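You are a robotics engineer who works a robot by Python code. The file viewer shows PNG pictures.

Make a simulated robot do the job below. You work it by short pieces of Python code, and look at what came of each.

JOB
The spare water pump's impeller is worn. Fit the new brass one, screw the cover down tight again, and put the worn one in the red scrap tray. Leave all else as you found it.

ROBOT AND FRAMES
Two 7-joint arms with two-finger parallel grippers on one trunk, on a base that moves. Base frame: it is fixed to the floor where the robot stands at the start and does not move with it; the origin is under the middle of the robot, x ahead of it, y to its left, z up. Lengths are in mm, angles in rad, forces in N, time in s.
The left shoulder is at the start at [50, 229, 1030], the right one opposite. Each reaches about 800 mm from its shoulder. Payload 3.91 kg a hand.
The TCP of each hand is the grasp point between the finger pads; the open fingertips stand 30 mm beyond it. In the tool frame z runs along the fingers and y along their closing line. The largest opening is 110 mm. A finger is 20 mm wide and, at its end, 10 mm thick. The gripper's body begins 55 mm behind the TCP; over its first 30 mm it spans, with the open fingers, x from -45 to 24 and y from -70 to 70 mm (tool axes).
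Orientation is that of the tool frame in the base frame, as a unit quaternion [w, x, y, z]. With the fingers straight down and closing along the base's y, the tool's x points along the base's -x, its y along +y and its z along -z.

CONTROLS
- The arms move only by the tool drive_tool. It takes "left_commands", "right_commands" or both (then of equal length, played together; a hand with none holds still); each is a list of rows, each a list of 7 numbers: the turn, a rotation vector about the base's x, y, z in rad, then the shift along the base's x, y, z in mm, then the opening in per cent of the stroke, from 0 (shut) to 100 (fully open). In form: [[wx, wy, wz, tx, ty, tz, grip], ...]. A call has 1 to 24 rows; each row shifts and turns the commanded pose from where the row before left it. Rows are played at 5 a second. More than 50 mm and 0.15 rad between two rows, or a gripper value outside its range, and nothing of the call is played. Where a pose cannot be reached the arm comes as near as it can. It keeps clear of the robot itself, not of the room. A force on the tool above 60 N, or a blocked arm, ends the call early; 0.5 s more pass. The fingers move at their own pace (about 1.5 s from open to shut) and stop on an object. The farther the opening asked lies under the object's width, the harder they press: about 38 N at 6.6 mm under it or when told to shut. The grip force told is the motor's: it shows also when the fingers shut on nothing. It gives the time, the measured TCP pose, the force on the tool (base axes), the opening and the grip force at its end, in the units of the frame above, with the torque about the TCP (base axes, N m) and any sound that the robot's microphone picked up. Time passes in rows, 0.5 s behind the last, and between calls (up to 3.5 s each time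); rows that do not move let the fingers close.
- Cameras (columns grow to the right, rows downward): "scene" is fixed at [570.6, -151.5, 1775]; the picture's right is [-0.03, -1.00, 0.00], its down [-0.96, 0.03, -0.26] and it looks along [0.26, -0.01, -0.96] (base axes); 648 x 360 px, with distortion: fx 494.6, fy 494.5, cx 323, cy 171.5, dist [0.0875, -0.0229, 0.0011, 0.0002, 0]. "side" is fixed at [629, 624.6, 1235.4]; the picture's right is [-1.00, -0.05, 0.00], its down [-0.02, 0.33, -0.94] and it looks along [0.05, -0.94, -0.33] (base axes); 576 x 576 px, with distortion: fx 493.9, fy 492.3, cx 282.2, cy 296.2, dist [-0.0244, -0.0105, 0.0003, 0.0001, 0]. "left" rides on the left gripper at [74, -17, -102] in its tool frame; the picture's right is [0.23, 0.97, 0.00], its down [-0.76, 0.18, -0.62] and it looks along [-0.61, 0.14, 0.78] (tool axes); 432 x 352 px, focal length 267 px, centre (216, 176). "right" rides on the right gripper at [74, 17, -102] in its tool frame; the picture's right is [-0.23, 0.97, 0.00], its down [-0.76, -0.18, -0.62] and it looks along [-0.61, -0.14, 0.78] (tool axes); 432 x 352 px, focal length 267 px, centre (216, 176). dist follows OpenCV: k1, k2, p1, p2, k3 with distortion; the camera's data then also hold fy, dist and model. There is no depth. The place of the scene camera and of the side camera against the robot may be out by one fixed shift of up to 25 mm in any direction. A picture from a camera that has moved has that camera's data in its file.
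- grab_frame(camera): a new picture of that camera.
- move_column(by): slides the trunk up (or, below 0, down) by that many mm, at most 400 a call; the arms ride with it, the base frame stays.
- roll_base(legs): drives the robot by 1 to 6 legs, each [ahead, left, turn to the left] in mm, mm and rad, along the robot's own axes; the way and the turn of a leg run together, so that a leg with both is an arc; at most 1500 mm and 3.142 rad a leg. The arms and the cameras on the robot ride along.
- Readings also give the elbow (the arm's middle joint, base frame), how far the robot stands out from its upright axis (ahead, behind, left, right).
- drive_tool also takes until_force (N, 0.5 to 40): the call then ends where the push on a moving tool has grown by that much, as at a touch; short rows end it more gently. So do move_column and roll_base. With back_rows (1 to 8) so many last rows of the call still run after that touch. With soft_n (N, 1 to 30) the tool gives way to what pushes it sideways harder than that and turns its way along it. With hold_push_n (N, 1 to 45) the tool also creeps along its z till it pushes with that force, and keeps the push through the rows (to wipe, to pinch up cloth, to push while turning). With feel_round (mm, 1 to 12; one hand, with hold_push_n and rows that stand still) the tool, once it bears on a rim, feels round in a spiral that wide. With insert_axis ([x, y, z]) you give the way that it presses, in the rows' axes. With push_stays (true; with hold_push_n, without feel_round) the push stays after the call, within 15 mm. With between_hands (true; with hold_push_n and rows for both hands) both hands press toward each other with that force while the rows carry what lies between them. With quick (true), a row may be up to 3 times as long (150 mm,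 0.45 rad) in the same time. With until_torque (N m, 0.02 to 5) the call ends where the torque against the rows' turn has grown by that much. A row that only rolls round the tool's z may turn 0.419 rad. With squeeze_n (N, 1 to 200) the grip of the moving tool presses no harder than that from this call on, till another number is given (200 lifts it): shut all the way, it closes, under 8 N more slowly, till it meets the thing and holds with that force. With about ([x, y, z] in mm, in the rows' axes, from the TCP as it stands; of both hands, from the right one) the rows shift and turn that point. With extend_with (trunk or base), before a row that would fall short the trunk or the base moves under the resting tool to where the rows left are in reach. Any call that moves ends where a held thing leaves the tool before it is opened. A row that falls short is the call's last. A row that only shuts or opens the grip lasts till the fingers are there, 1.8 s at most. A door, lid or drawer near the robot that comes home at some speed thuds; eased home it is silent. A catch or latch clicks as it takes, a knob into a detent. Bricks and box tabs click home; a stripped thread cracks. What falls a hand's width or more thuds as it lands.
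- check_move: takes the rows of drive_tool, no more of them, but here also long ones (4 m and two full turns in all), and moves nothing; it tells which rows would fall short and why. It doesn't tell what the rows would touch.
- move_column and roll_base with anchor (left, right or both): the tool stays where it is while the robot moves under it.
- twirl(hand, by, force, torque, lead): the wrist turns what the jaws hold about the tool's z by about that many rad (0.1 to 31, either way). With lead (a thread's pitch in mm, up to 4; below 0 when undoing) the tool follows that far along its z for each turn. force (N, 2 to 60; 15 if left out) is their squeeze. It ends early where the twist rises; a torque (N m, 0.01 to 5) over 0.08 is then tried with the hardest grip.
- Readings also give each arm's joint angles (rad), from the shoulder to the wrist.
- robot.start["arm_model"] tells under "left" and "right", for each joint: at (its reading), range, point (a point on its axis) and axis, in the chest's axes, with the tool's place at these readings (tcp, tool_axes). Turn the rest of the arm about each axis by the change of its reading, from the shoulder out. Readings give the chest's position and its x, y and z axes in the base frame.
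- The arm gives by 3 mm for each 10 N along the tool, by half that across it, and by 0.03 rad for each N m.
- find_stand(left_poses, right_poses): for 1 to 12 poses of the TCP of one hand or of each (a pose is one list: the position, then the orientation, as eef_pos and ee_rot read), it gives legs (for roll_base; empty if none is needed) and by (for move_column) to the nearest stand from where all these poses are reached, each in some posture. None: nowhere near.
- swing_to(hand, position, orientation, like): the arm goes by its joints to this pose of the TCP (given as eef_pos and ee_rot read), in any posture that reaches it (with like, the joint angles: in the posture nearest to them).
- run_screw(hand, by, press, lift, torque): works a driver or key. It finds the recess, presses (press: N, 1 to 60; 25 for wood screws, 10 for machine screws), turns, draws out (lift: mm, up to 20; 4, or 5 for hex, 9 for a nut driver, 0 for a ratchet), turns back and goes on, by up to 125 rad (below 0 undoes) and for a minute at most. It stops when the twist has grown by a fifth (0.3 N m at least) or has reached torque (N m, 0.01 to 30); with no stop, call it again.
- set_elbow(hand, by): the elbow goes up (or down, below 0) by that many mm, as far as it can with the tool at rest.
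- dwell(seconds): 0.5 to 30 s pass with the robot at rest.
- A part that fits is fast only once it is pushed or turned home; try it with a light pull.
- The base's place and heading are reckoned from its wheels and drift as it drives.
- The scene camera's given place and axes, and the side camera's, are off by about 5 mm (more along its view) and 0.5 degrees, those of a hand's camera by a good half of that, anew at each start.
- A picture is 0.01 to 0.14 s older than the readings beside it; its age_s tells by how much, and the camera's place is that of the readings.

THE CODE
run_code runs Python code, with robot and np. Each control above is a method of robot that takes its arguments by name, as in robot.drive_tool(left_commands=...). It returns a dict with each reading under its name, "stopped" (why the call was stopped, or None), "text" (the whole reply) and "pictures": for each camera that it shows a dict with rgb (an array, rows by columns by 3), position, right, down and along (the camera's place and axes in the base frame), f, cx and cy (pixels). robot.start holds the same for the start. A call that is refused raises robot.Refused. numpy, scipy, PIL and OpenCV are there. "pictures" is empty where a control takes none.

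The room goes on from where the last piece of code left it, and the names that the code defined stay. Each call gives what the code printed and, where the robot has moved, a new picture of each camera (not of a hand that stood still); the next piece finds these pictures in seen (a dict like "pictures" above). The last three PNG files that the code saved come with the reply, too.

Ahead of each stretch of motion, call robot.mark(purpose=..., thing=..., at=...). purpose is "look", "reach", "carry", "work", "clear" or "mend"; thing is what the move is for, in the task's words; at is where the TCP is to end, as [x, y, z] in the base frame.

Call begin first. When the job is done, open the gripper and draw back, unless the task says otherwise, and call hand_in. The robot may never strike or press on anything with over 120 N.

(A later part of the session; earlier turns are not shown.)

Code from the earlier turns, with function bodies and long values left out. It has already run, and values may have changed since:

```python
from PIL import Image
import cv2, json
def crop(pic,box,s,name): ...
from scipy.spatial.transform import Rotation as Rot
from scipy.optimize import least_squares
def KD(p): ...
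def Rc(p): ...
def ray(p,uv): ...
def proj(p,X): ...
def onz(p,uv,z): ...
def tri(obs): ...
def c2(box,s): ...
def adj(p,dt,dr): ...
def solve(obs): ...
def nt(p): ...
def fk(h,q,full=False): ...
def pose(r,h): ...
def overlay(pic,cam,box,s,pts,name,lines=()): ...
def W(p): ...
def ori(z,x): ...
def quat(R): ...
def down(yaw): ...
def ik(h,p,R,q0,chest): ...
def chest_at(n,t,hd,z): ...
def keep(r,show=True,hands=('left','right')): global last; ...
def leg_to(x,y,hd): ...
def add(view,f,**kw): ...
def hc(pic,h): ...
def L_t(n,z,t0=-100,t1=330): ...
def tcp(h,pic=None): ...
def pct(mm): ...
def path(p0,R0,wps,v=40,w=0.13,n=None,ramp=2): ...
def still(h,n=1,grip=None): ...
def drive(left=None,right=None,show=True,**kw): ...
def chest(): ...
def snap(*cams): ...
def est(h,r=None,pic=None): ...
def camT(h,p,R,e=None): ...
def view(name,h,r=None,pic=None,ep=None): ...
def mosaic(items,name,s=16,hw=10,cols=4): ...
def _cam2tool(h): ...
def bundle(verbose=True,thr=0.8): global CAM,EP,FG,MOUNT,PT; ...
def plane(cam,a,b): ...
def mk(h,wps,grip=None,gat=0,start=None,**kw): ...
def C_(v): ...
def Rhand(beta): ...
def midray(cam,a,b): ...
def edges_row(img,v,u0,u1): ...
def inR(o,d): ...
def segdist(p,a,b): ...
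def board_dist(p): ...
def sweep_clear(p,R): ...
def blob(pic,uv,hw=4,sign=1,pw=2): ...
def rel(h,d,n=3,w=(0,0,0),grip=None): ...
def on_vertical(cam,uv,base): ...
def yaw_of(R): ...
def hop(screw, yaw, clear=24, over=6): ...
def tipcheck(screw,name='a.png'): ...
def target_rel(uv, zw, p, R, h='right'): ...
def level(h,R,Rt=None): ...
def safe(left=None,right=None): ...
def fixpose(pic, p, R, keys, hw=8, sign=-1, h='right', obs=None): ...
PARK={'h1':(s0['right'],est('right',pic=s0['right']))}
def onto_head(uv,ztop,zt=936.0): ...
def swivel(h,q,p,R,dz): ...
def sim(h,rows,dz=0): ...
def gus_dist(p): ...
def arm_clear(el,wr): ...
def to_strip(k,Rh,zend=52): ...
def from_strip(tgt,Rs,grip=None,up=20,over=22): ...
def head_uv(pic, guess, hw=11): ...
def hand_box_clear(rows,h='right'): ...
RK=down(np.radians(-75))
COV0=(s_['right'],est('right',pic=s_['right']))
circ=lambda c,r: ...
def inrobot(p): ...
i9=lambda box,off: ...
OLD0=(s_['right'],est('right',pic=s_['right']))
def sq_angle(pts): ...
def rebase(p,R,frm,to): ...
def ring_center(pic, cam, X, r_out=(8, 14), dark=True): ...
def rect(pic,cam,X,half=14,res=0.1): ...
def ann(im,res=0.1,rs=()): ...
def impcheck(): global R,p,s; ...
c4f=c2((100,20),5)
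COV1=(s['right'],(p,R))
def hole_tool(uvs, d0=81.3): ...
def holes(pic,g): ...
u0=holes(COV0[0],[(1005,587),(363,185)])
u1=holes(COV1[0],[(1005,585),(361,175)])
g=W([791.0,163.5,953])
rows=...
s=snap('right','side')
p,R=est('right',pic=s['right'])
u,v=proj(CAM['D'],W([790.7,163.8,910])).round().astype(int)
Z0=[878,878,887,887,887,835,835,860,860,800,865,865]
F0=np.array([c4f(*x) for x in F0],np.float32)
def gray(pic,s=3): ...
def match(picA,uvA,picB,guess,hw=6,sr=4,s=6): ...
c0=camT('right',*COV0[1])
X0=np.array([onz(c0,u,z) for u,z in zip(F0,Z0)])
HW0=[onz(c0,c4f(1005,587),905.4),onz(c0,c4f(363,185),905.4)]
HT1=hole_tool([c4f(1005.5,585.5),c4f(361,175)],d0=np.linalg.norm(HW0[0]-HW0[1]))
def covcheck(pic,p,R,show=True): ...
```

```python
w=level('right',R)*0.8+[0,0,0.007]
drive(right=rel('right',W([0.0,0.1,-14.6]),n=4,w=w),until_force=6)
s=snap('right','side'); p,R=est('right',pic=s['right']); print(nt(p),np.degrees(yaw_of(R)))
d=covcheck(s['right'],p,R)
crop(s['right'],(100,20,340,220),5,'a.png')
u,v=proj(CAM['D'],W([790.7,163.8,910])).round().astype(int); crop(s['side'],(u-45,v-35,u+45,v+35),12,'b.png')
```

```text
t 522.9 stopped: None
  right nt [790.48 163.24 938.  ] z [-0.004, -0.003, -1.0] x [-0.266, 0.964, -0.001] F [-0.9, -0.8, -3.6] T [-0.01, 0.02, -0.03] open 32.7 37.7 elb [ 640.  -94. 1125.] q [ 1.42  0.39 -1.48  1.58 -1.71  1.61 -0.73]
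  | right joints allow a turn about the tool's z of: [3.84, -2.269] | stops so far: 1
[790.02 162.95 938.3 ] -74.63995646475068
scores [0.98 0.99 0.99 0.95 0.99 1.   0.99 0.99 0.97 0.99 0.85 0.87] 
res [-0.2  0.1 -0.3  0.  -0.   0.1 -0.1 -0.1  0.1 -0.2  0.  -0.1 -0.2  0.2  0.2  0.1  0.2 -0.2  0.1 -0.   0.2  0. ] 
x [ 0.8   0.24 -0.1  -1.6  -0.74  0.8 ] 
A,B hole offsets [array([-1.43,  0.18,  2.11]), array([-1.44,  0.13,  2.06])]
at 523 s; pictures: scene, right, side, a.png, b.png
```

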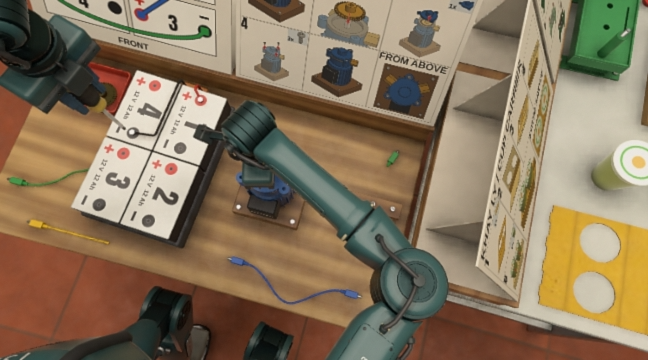

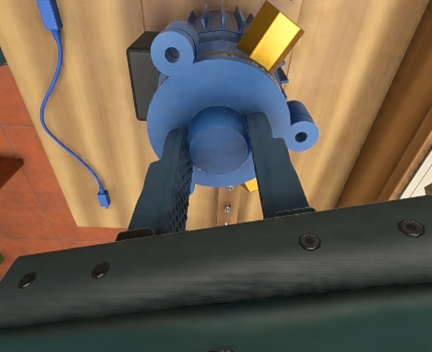

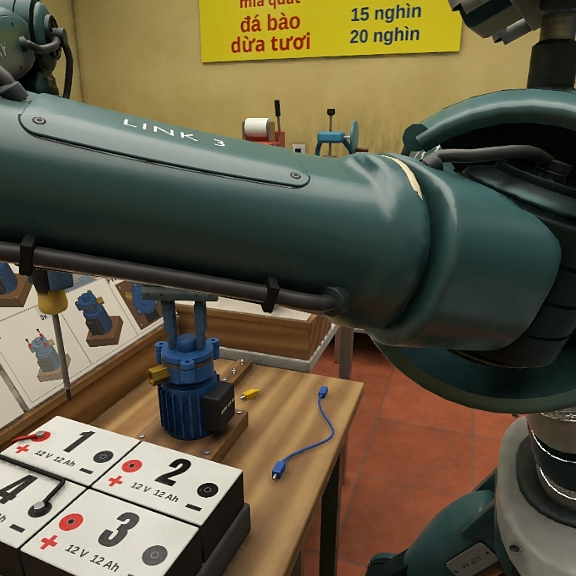

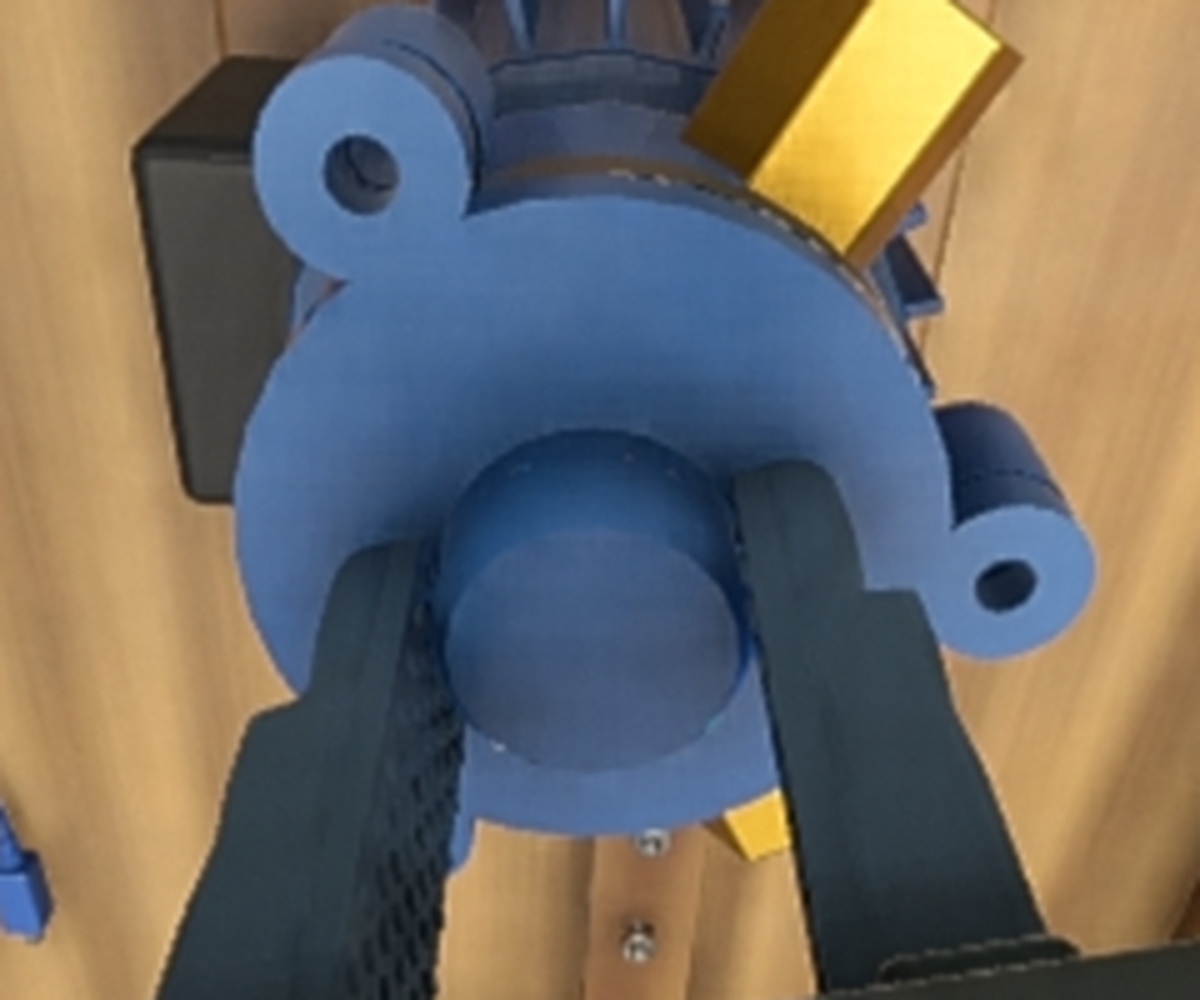

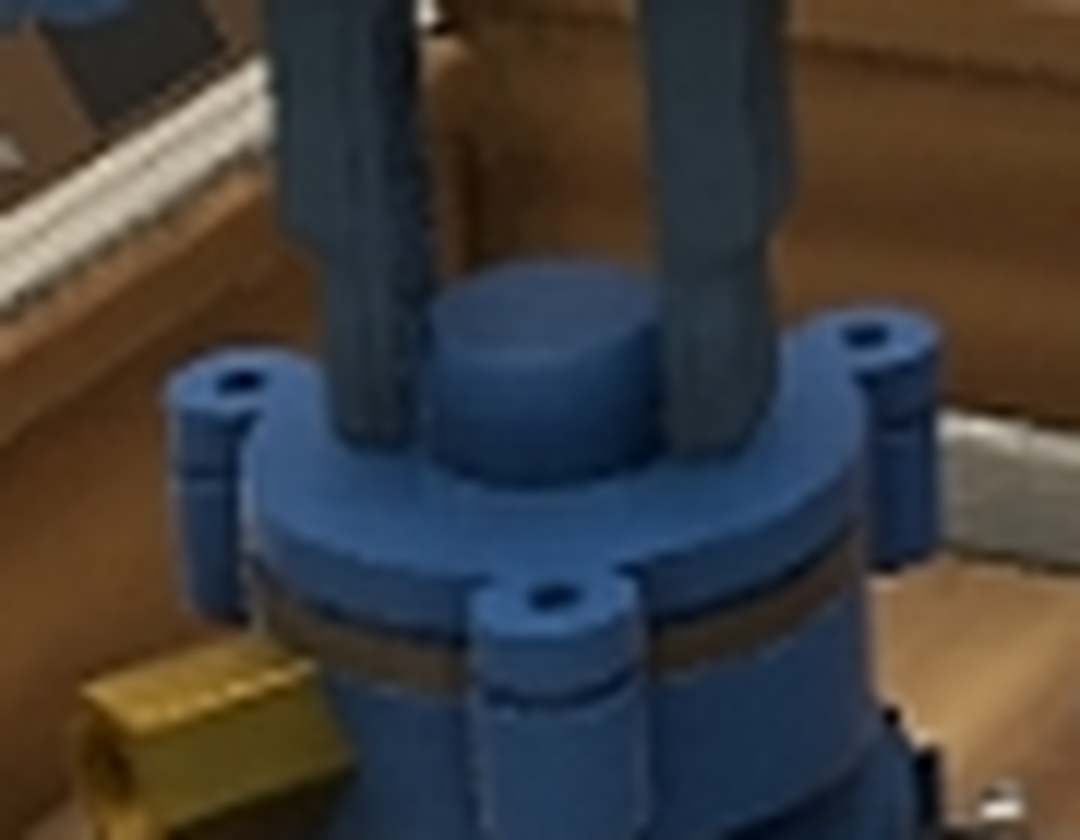

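```python
drive(right=rel('right',W([1.05,-0.1,-1.0]),n=2))
def covlook():
    global s,p,R
    s=snap('right','side'); p,R=est('right',pic=s['right']); print(nt(p),np.degrees(yaw_of(R)))
    d=covcheck(s['right'],p,R)
    crop(s['right'],(100,20,340,220),5,'a.png')
    u,v=proj(CAM['D'],W([790.7,163.8,910])).round().astype(int); crop(s['side'],(u-45,v-35,u+45,v+35),12,'b.png')
covlook()
```

```text
t 523.7 stopped: None
  right nt [789.33 163.94 936.4 ] z [-0.004, -0.003, -1.0] x [-0.266, 0.964, -0.001] F [1.1, 0.4, -4.1] T [0.03, -0.04, -0.01] open 32.7 37.9 elb [ 636.  -96. 1122.] q [ 1.42  0.39 -1.48  1.58 -1.71  1.6  -0.73]
  | right joints allow a turn about the tool's z of: [3.84, -2.269] | stops so far: 1
[789.92 163.81 937.11] -74.6529076652916
scores [0.98 0.99 0.99 0.98 0.99 1.   1.   0.99 0.97 0.99 0.92 0.79] 
res [-0.2  0.1 -0.2  0.1 -0.1  0.  -0.1 -0.1  0.2 -0.2  0.  -0.  -0.1 -0.   0.2  0.   0.2 -0.2  0.1  0.1 -0.   0. ] 
x [ 1.03 -0.8  -0.25 -2.17 -1.36  1.35] 
A,B hole offsets [array([-1.  ,  0.13,  0.8 ]), array([-1.01,  0.06,  0.72])]
at 524 s; pictures: scene, side, a.png, b.png
```

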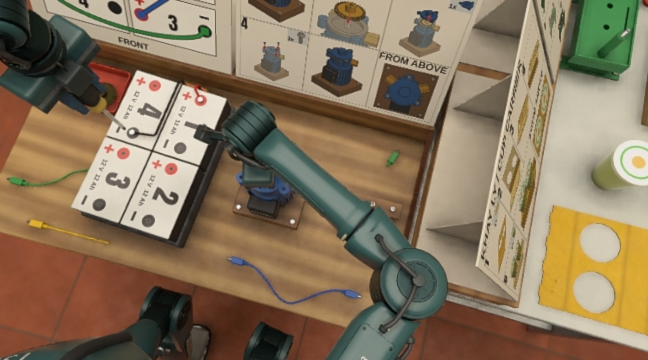

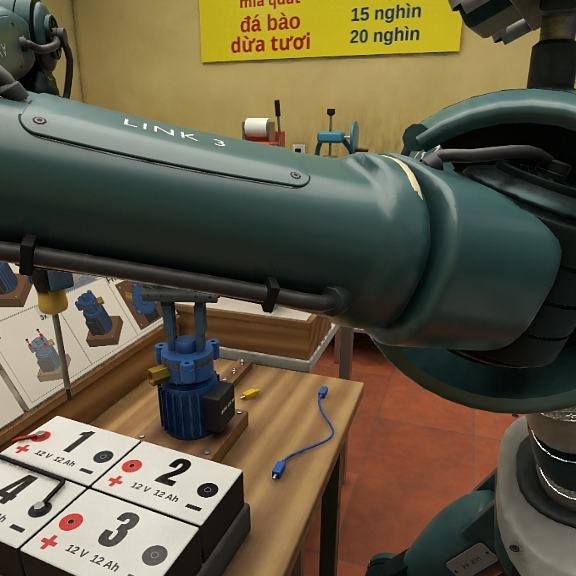

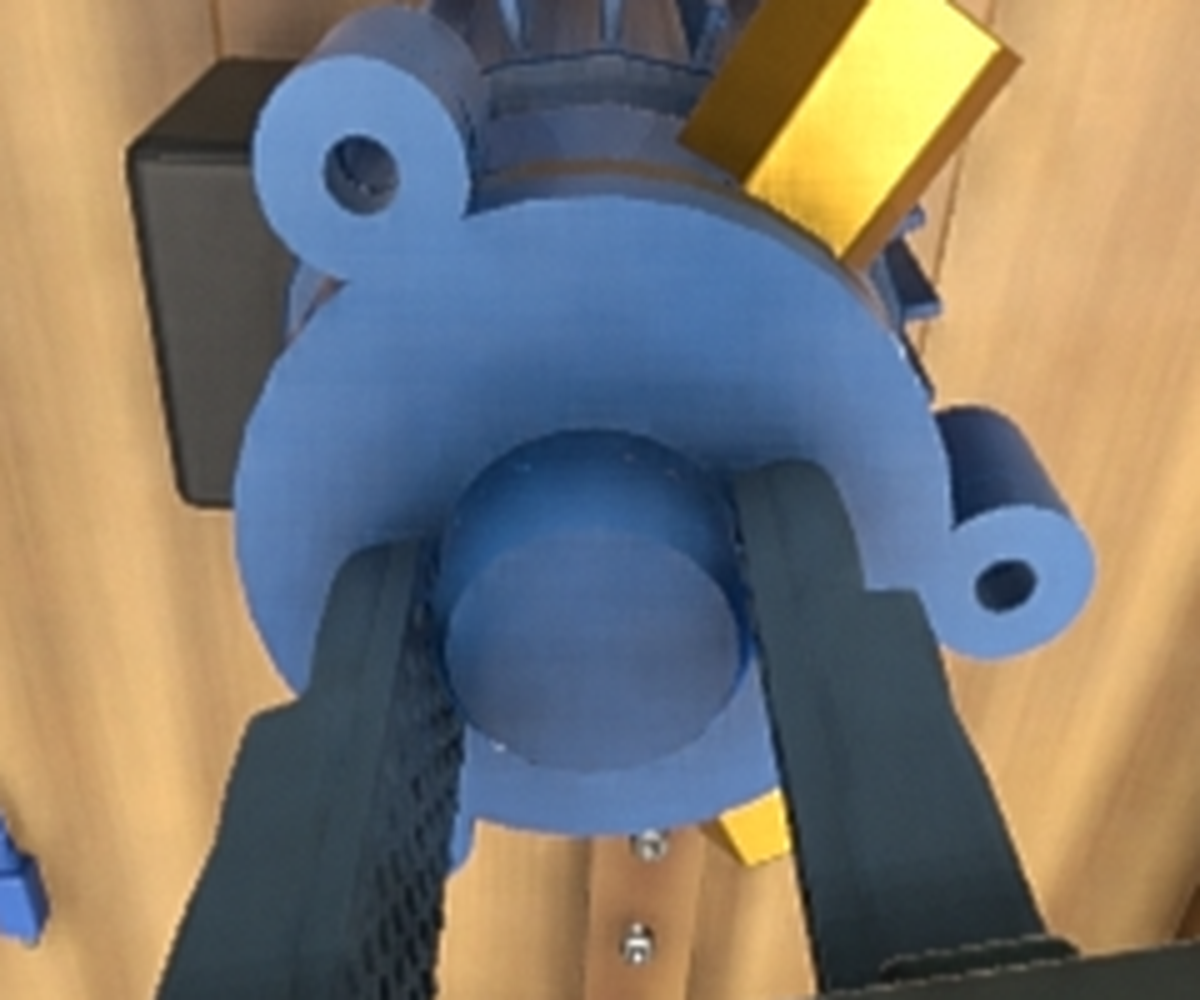

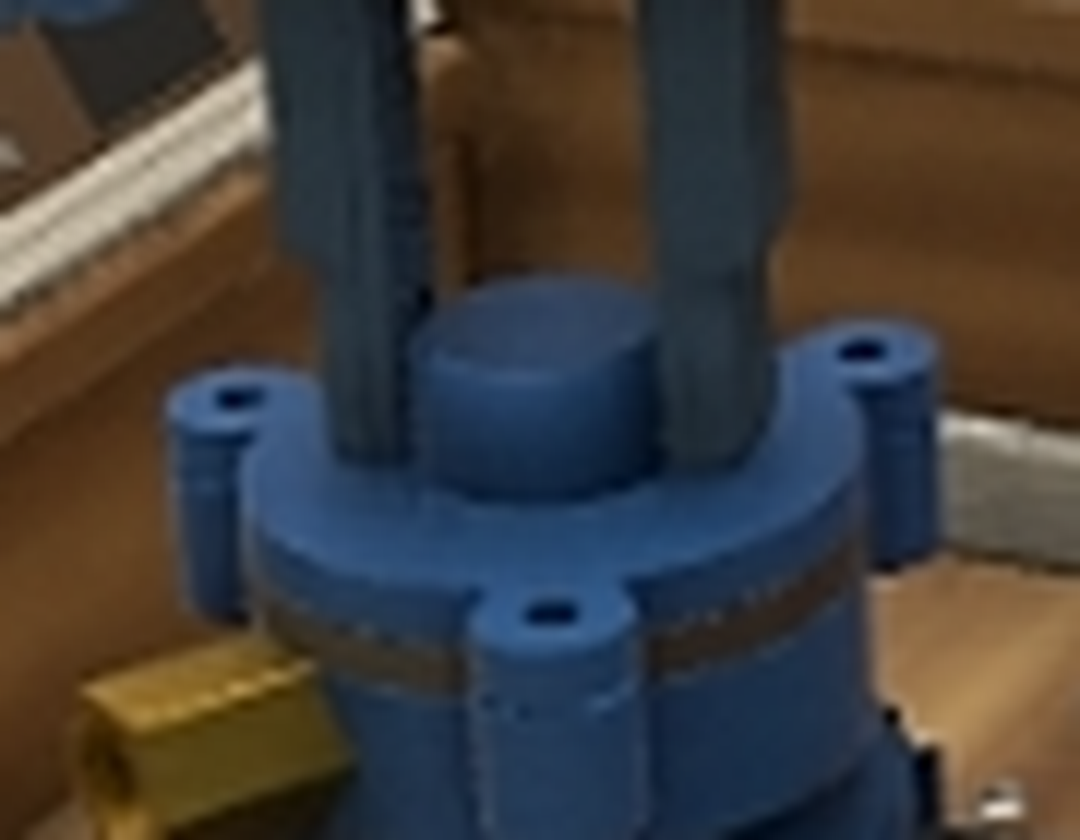

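```python
def relpose(pic,p,R):
    m=match(COV0[0],F0,pic,proj(camT('right',p,R),X0)); ok=m[:,2]>.85
    def f(x):
        c=camT('right',p+x[:3],Rot.from_rotvec(x[3:]*1e-3).as_matrix()@R)
        return np.r_[((proj(c,X0)-m[:,:2])[ok]/.3).ravel(),x[:2]/3,x[2]/.5,x[3:]/3]
    so=least_squares(f,np.zeros(6),loss='soft_l1'); x=so.x; print(ok.sum(),x.round(2),np.abs(so.fun[:-6]*.3).max().round(2))
    return p+x[:3],Rot.from_rotvec(x[3:]*1e-3).as_matrix()@R
po,Ro=relpose(OLD0[0],*OLD0[1]); co=camT('right',po,Ro)
THW=[onz(co,u,897.7) for u in ((300.26,137.6),(170.88,56.67))]
print([nt(a-b) for a,b in zip(THW,HW0)])
cn=camT('right',*relpose(s['right'],p,R))
t=[[ann(rect(pic,cam,X),rs=(3.3,10)) for X in XX] for pic,cam,XX in((OLD0[0],co,THW),(COV0[0],c0,[x+[0,0,7.7] for x in THW]),(s['right'],cn,[x+[0,0,8.45] for x in THW]))]
Image.fromarray(np.hstack([np.vstack(x) for x in t])).resize((1405,936),Image.LANCZOS).save('a.png')
```

```text
11 [-0.07  0.35 -0.1  -0.54 -2.09  0.7 ] 0.43
[array([-0.73, -0.39, -7.7 ]), array([-0.81, -0.29, -7.7 ])]
11 [ 1.03 -0.8  -0.25 -2.17 -1.36  1.35] 0.23
at 524 s; pictures: a.png
```

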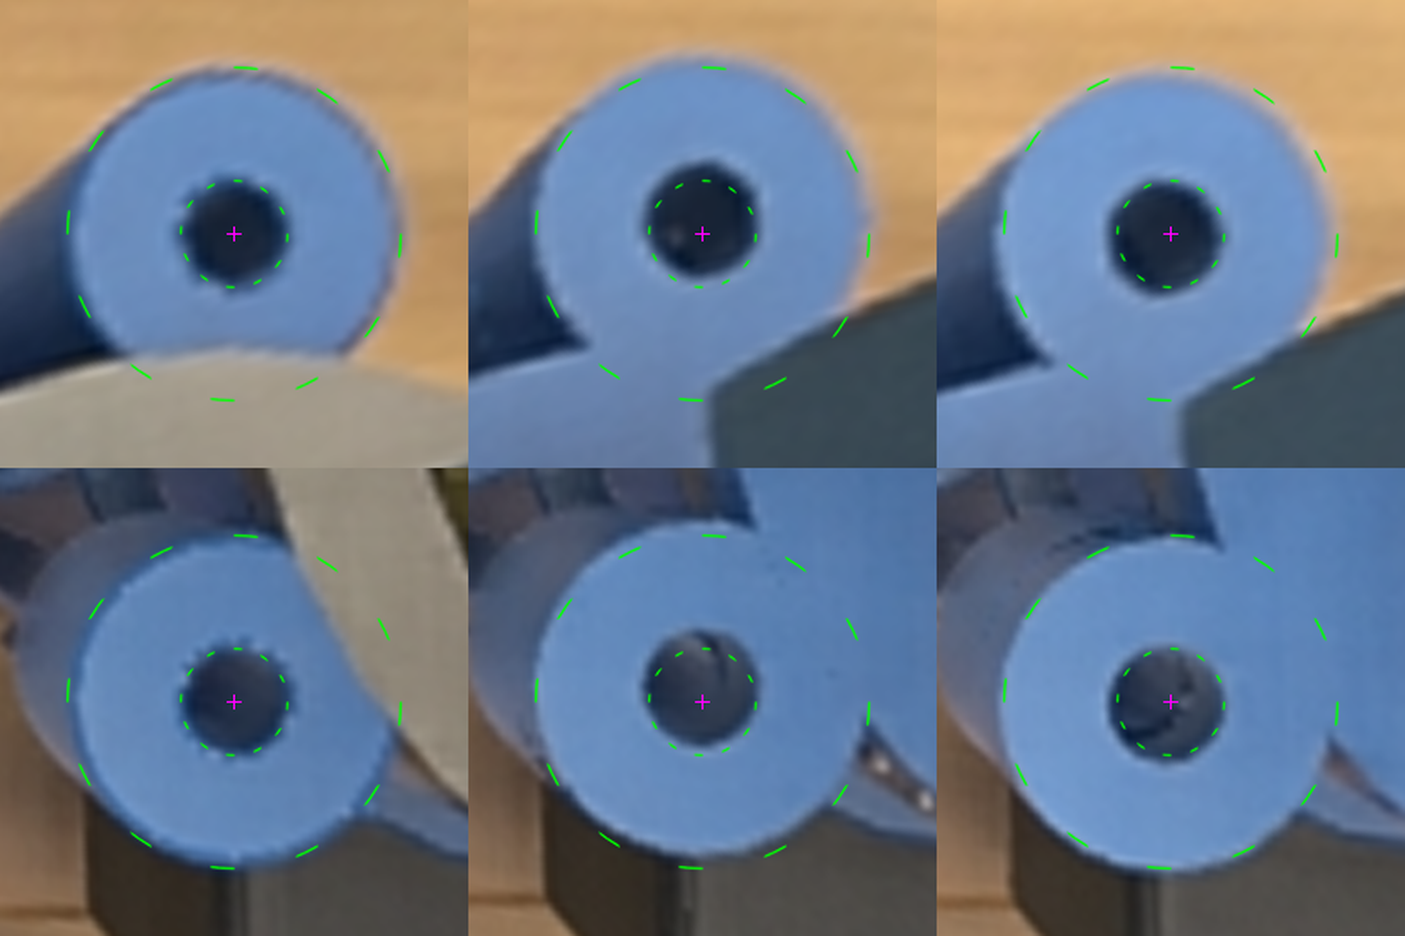

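```python
HW0=[x+[0,0,7.7] for x in THW]
drive(right=rel('right',W([0.15,-0.2,-2.2]),n=2))
covlook()
```

```text
t 524.2 stopped: None
  right nt [789.62 164.03 936.  ] z [-0.001, -0.002, -1.0] x [-0.266, 0.964, -0.001] F [-0.7, -0.1, -2.4] T [-0.01, -0.01, -0.01] open 32.7 38.0 elb [ 636.  -96. 1122.] q [ 1.42  0.39 -1.48  1.58 -1.71  1.6  -0.73]
  | right joints allow a turn about the tool's z of: [3.84, -2.269] | stops so far: 1
[790.22 163.83 936.58] -74.6521257019555
scores [0.99 0.99 0.99 0.99 0.99 1.   1.   0.99 0.98 1.   0.84 0.88] 
res [-0.1 -0.  -0.2  0.1 -0.2  0.1 -0.1 -0.1  0.1 -0.2 -0.  -0.  -0.   0.2  0.2  0.1  0.3 -0.2  0.1 -0.   0.2  0. ] 
x [ 1.08 -0.82 -0.28 -1.94 -1.3   1.42] 
A,B hole offsets [array([0.12, 0.56, 0.31]), array([0.18, 0.39, 0.17])]
at 524 s; pictures: scene, side, a.png, b.png
```

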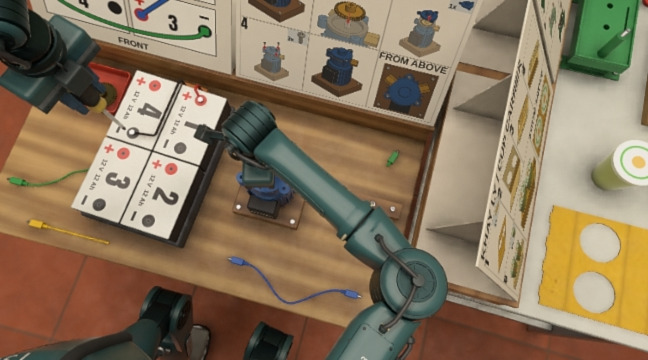

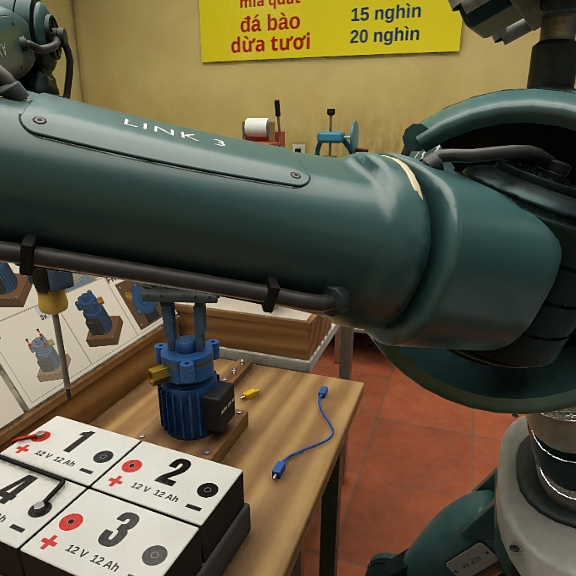

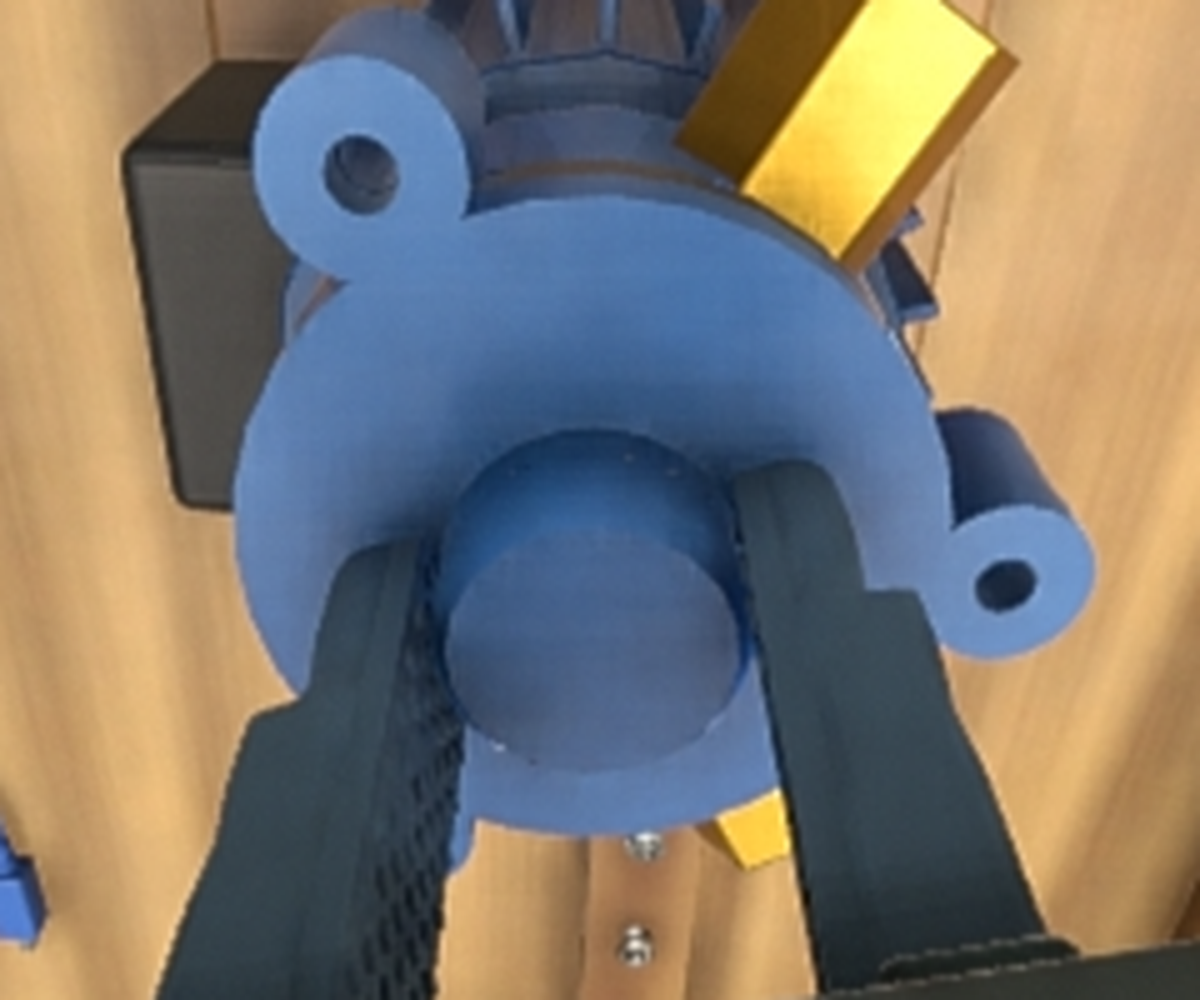

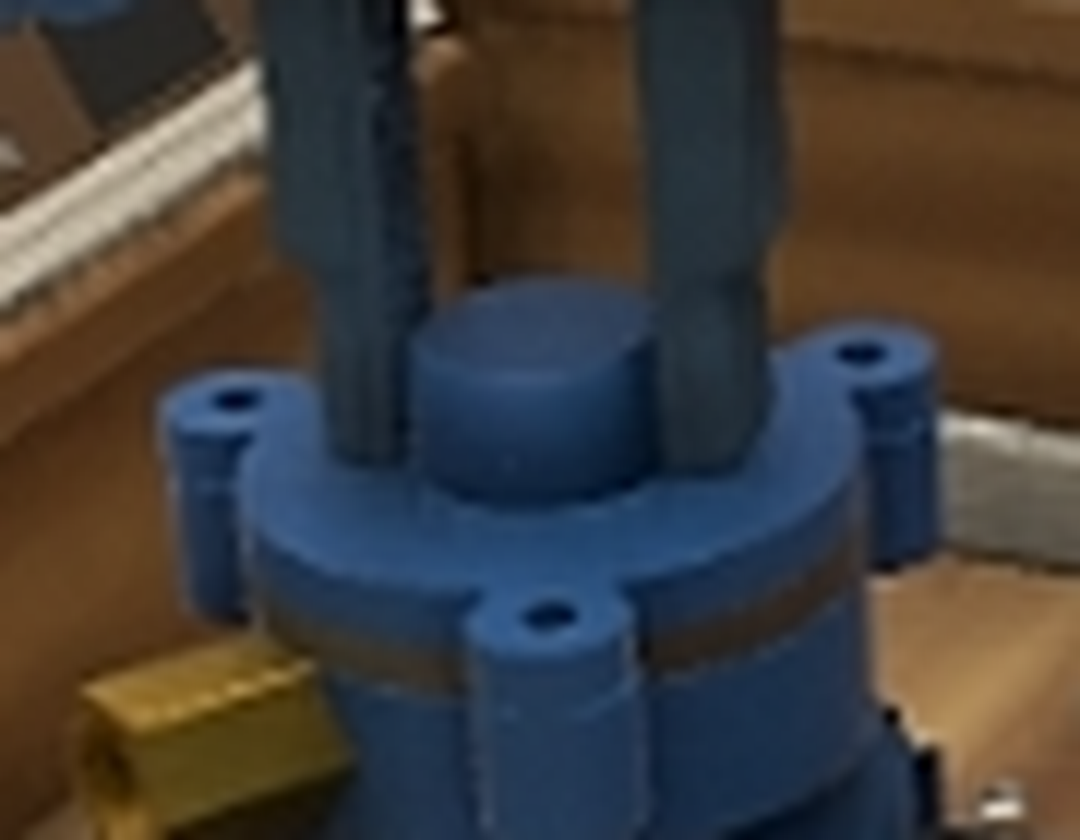

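```python
print({k:(nt(v[1][0]),np.degrees(yaw_of(v[1][1]))) for k,v in PARK.items()})
robot.mark(purpose='clear',thing='pump cover',at=[float(x) for x in W([790.2,163.8,968])])
drive(right=still('right',1,pct(42)))
s=snap('right'); p,R=est('right',pic=s['right']); COV2=(s['right'],(p,R))
print([blob(s['right'],c4f(*x),hw=10,sign=-1) for x in [(1005,585),(361,175)]],u1)
R1h=down(np.radians(-15))
rows=to_strip('h1',R1h)
for i,r_ in enumerate(rows): r_[6]=float(pct(42) if i<4 else pct(20))
print(len(rows),safe(right=rows),sim('right',rows),hand_box_clear(rows))
```

```text
{'h1': (array([815.34,  -2.6 , 790.68]), np.float64(-14.761359236540704)), 'h2': (array([814.95, -43.71, 788.55]), np.float64(-29.716712142705966)), 'h3': (array([815.44, -84.78, 786.82]), np.float64(-90.07347465040134))}
t 524.8 stopped: None
  right nt [792.02 164.03 936.9 ] z [-0.001, -0.002, -1.0] x [-0.266, 0.964, -0.001] F [0.7, -0.3, 0.8] T [-0.01, -0.02, 0.0] open 41.5 0.5 elb [ 636.  -96. 1122.] q [ 1.42  0.39 -1.48  1.58 -1.71  1.6  -0.73]
  | right joints allow a turn about the tool's z of: [3.84, -2.269] | stops so far: 1
[(np.float64(297.58074267294216), np.float64(139.0733861716095)), (np.float64(170.65474279599482), np.float64(54.801498127340835))] [(np.float64(300.69701961958964), np.float64(136.69570166242326)), (np.float64(171.35303710584714), np.float64(54.99282654693709))]
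15 True min clearance to board 25, ik err 0.0, elbow [ 581. -173. 1079.] q [ 1.23  0.68 -1.58  1.41 -1.8   1.31 -2.19] 71.99692524580698
at 525 s; pictures: scene, right, side
```

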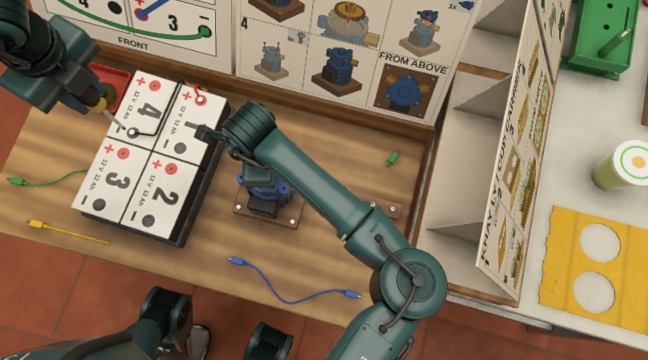

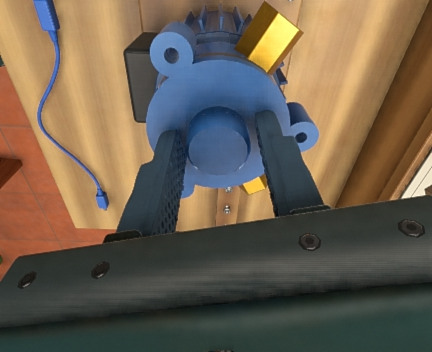

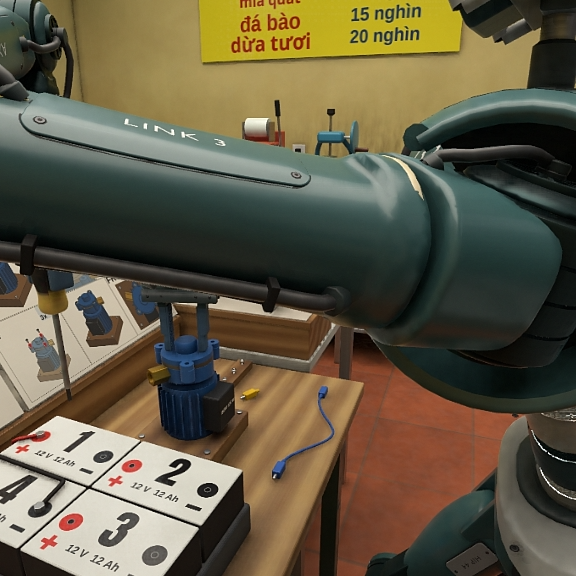

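```python
cn=camT('right',*relpose(s['right'],p,R))
t=[ann(rect(s['right'],cn,X+[0,0,7.8]),rs=(3.3,10)) for X in THW]
Image.fromarray(np.hstack(t)).resize((1124,562),Image.LANCZOS).save('a.png')
sd=snap('side')['side']
u,v=proj(CAM['D'],W([790.7,163.8,910])).round().astype(int); crop(sd,(u-45,v-35,u+45,v+35),12,'b.png')
```

```text
12 [ 0.29 -0.5  -0.5  -0.97 -0.3   1.25] 0.23
at 525 s; pictures: a.png, b.png
```

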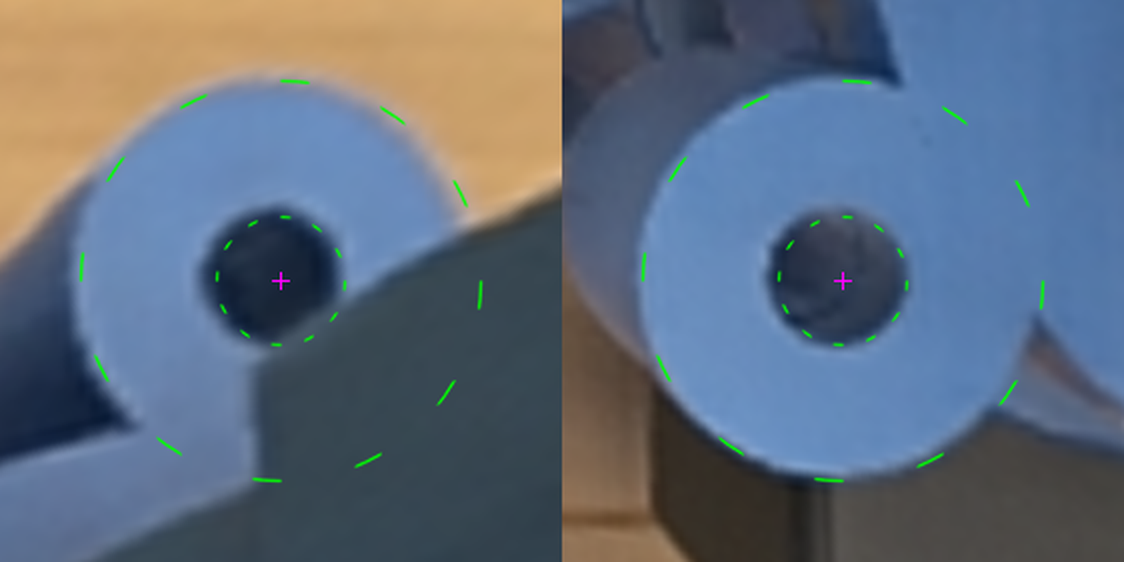

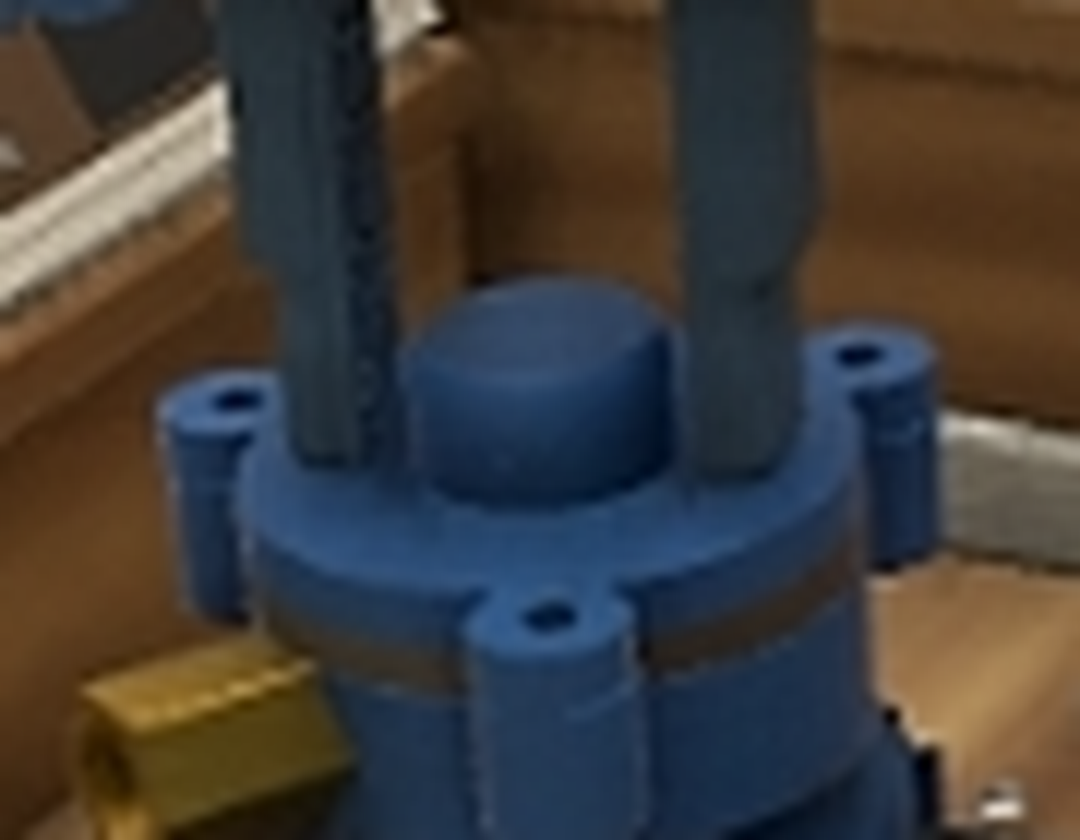

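```python
robot.mark(purpose='reach',thing='first cover screw',at=[float(x) for x in PT['h1']+[0,0,34]])
drive(right=rows)
def striplook(k):
    global s,p,R
    s=snap('right','side'); p,R=est('right',pic=s['right']); print(nt(p),np.degrees(yaw_of(R)))
    crop(s['right'],(180,80,260,160),12,'a.png')
    u,v=proj(CAM['D'],PT[k]+[0,0,10]).round().astype(int); crop(s['side'],(u-20,v-22,u+20,v+18),18,'b.png')
    crop(PARK[k][0],(180,90,260,170),12,'c.png')
striplook('h1')
```

```text
t 528.2 stopped: None
  right nt [814.99  -5.83 805.3 ] z [-0.002, 0.004, -1.0] x [-0.966, 0.259, 0.003] F [-0.2, 0.5, -0.3] T [-0.01, -0.01, 0.01] open 19.5 0.1 elb [ 578. -174. 1076.] q [ 1.22  0.69 -1.56  1.42 -1.81  1.31 -2.19]
  | right joints allow a turn about the tool's z of: [5.236, -0.698] | stops so far: 1
[814.59  -5.36 805.69] -14.991305878317993
at 528 s; pictures: scene, right, side, a.png, b.png, c.png
```

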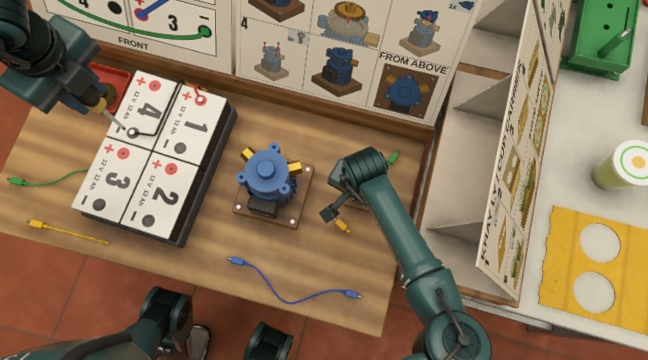

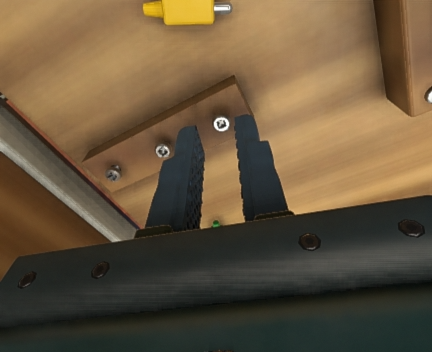

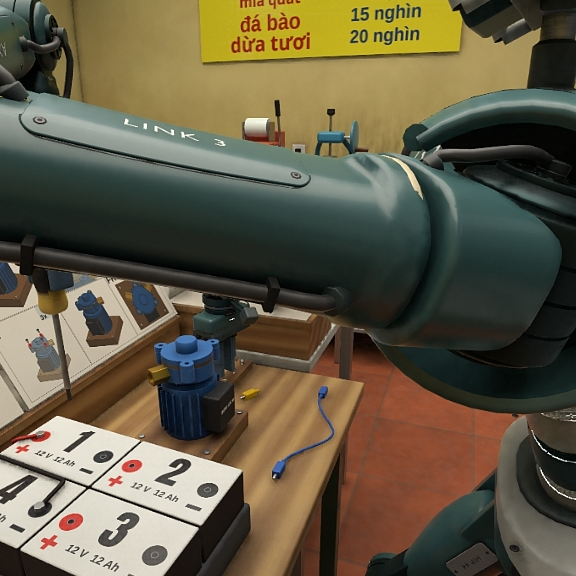

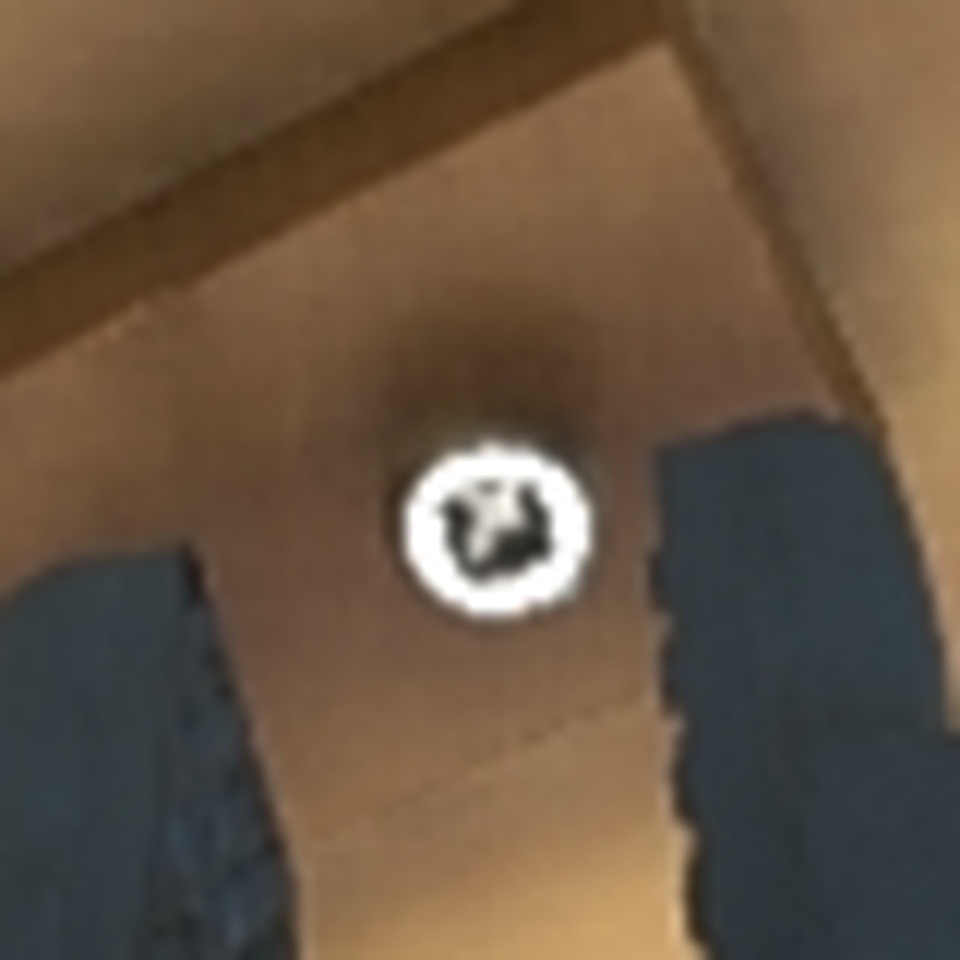

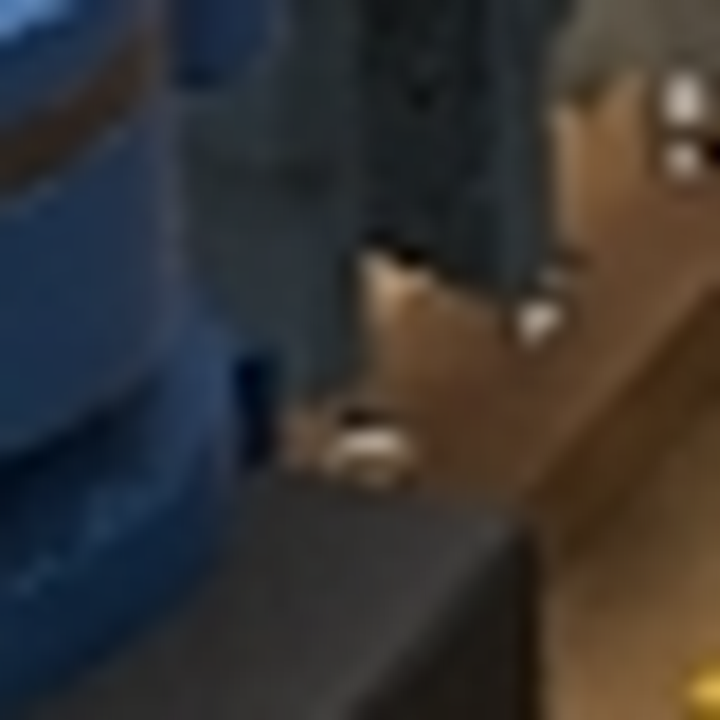

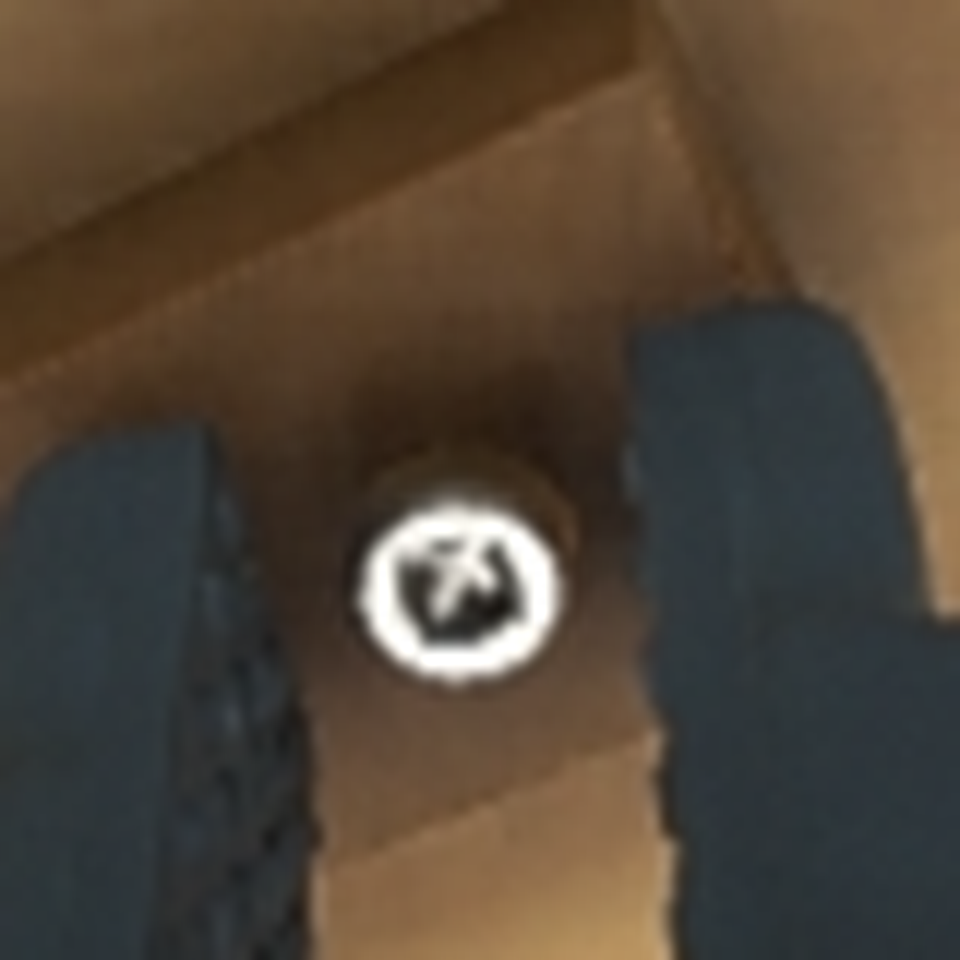

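```python
cam=camT('right',p,R)
uvh=head_uv(s['right'],(221,124),hw=9); print(uvh)
for z in (761,762,763,764,765): print(z,nt(onz(cam,uvh,z)))
cP=camT('right',*PARK['h1'][1]); uP=head_uv(PARK['h1'][0],(218,139),hw=10); 
for z in (761,762,763,764,765): print('park',z,nt(onz(cP,uP,z)))
f=c2((180,80),12); print('corner now',nt(onz(cam,f(667,42),755.5)),'then',nt(onz(cP,c2((180,90),12)(637,68),755.5)))
tiles=[]
for k in ('h1','h2','h3'):
    row=[]
    for pic,c in [(s['right'],cam)]+[(PARK[j][0],camT('right',*PARK[j][1])) for j in ('h1','h2','h3')]:
        row.append(ann(rect(pic,c,np.r_[PT[k][:2],763.],half=10,res=.07),res=.07,rs=(4.75,)))
    tiles.append(np.hstack(row))
Image.fromarray(np.vstack(tiles)).save('a.png')
```

```text
(221.00558770606446, 123.72564844498923)
761 [815.34  -3.66 761.  ]
762 [814.87  -3.44 762.  ]
763 [814.4   -3.22 763.  ]
764 [813.93  -2.99 764.  ]
765 [813.46  -2.77 765.  ]
park 761 [816.88  -3.59 761.  ]
park 762 [816.35  -3.32 762.  ]
park 763 [815.81  -3.05 763.  ]
park 764 [815.27  -2.78 764.  ]
park 765 [814.73  -2.5  765.  ]
corner now [798.86  13.92 755.5 ] then [799.74  14.04 755.5 ]
at 528 s; pictures: a.png
```

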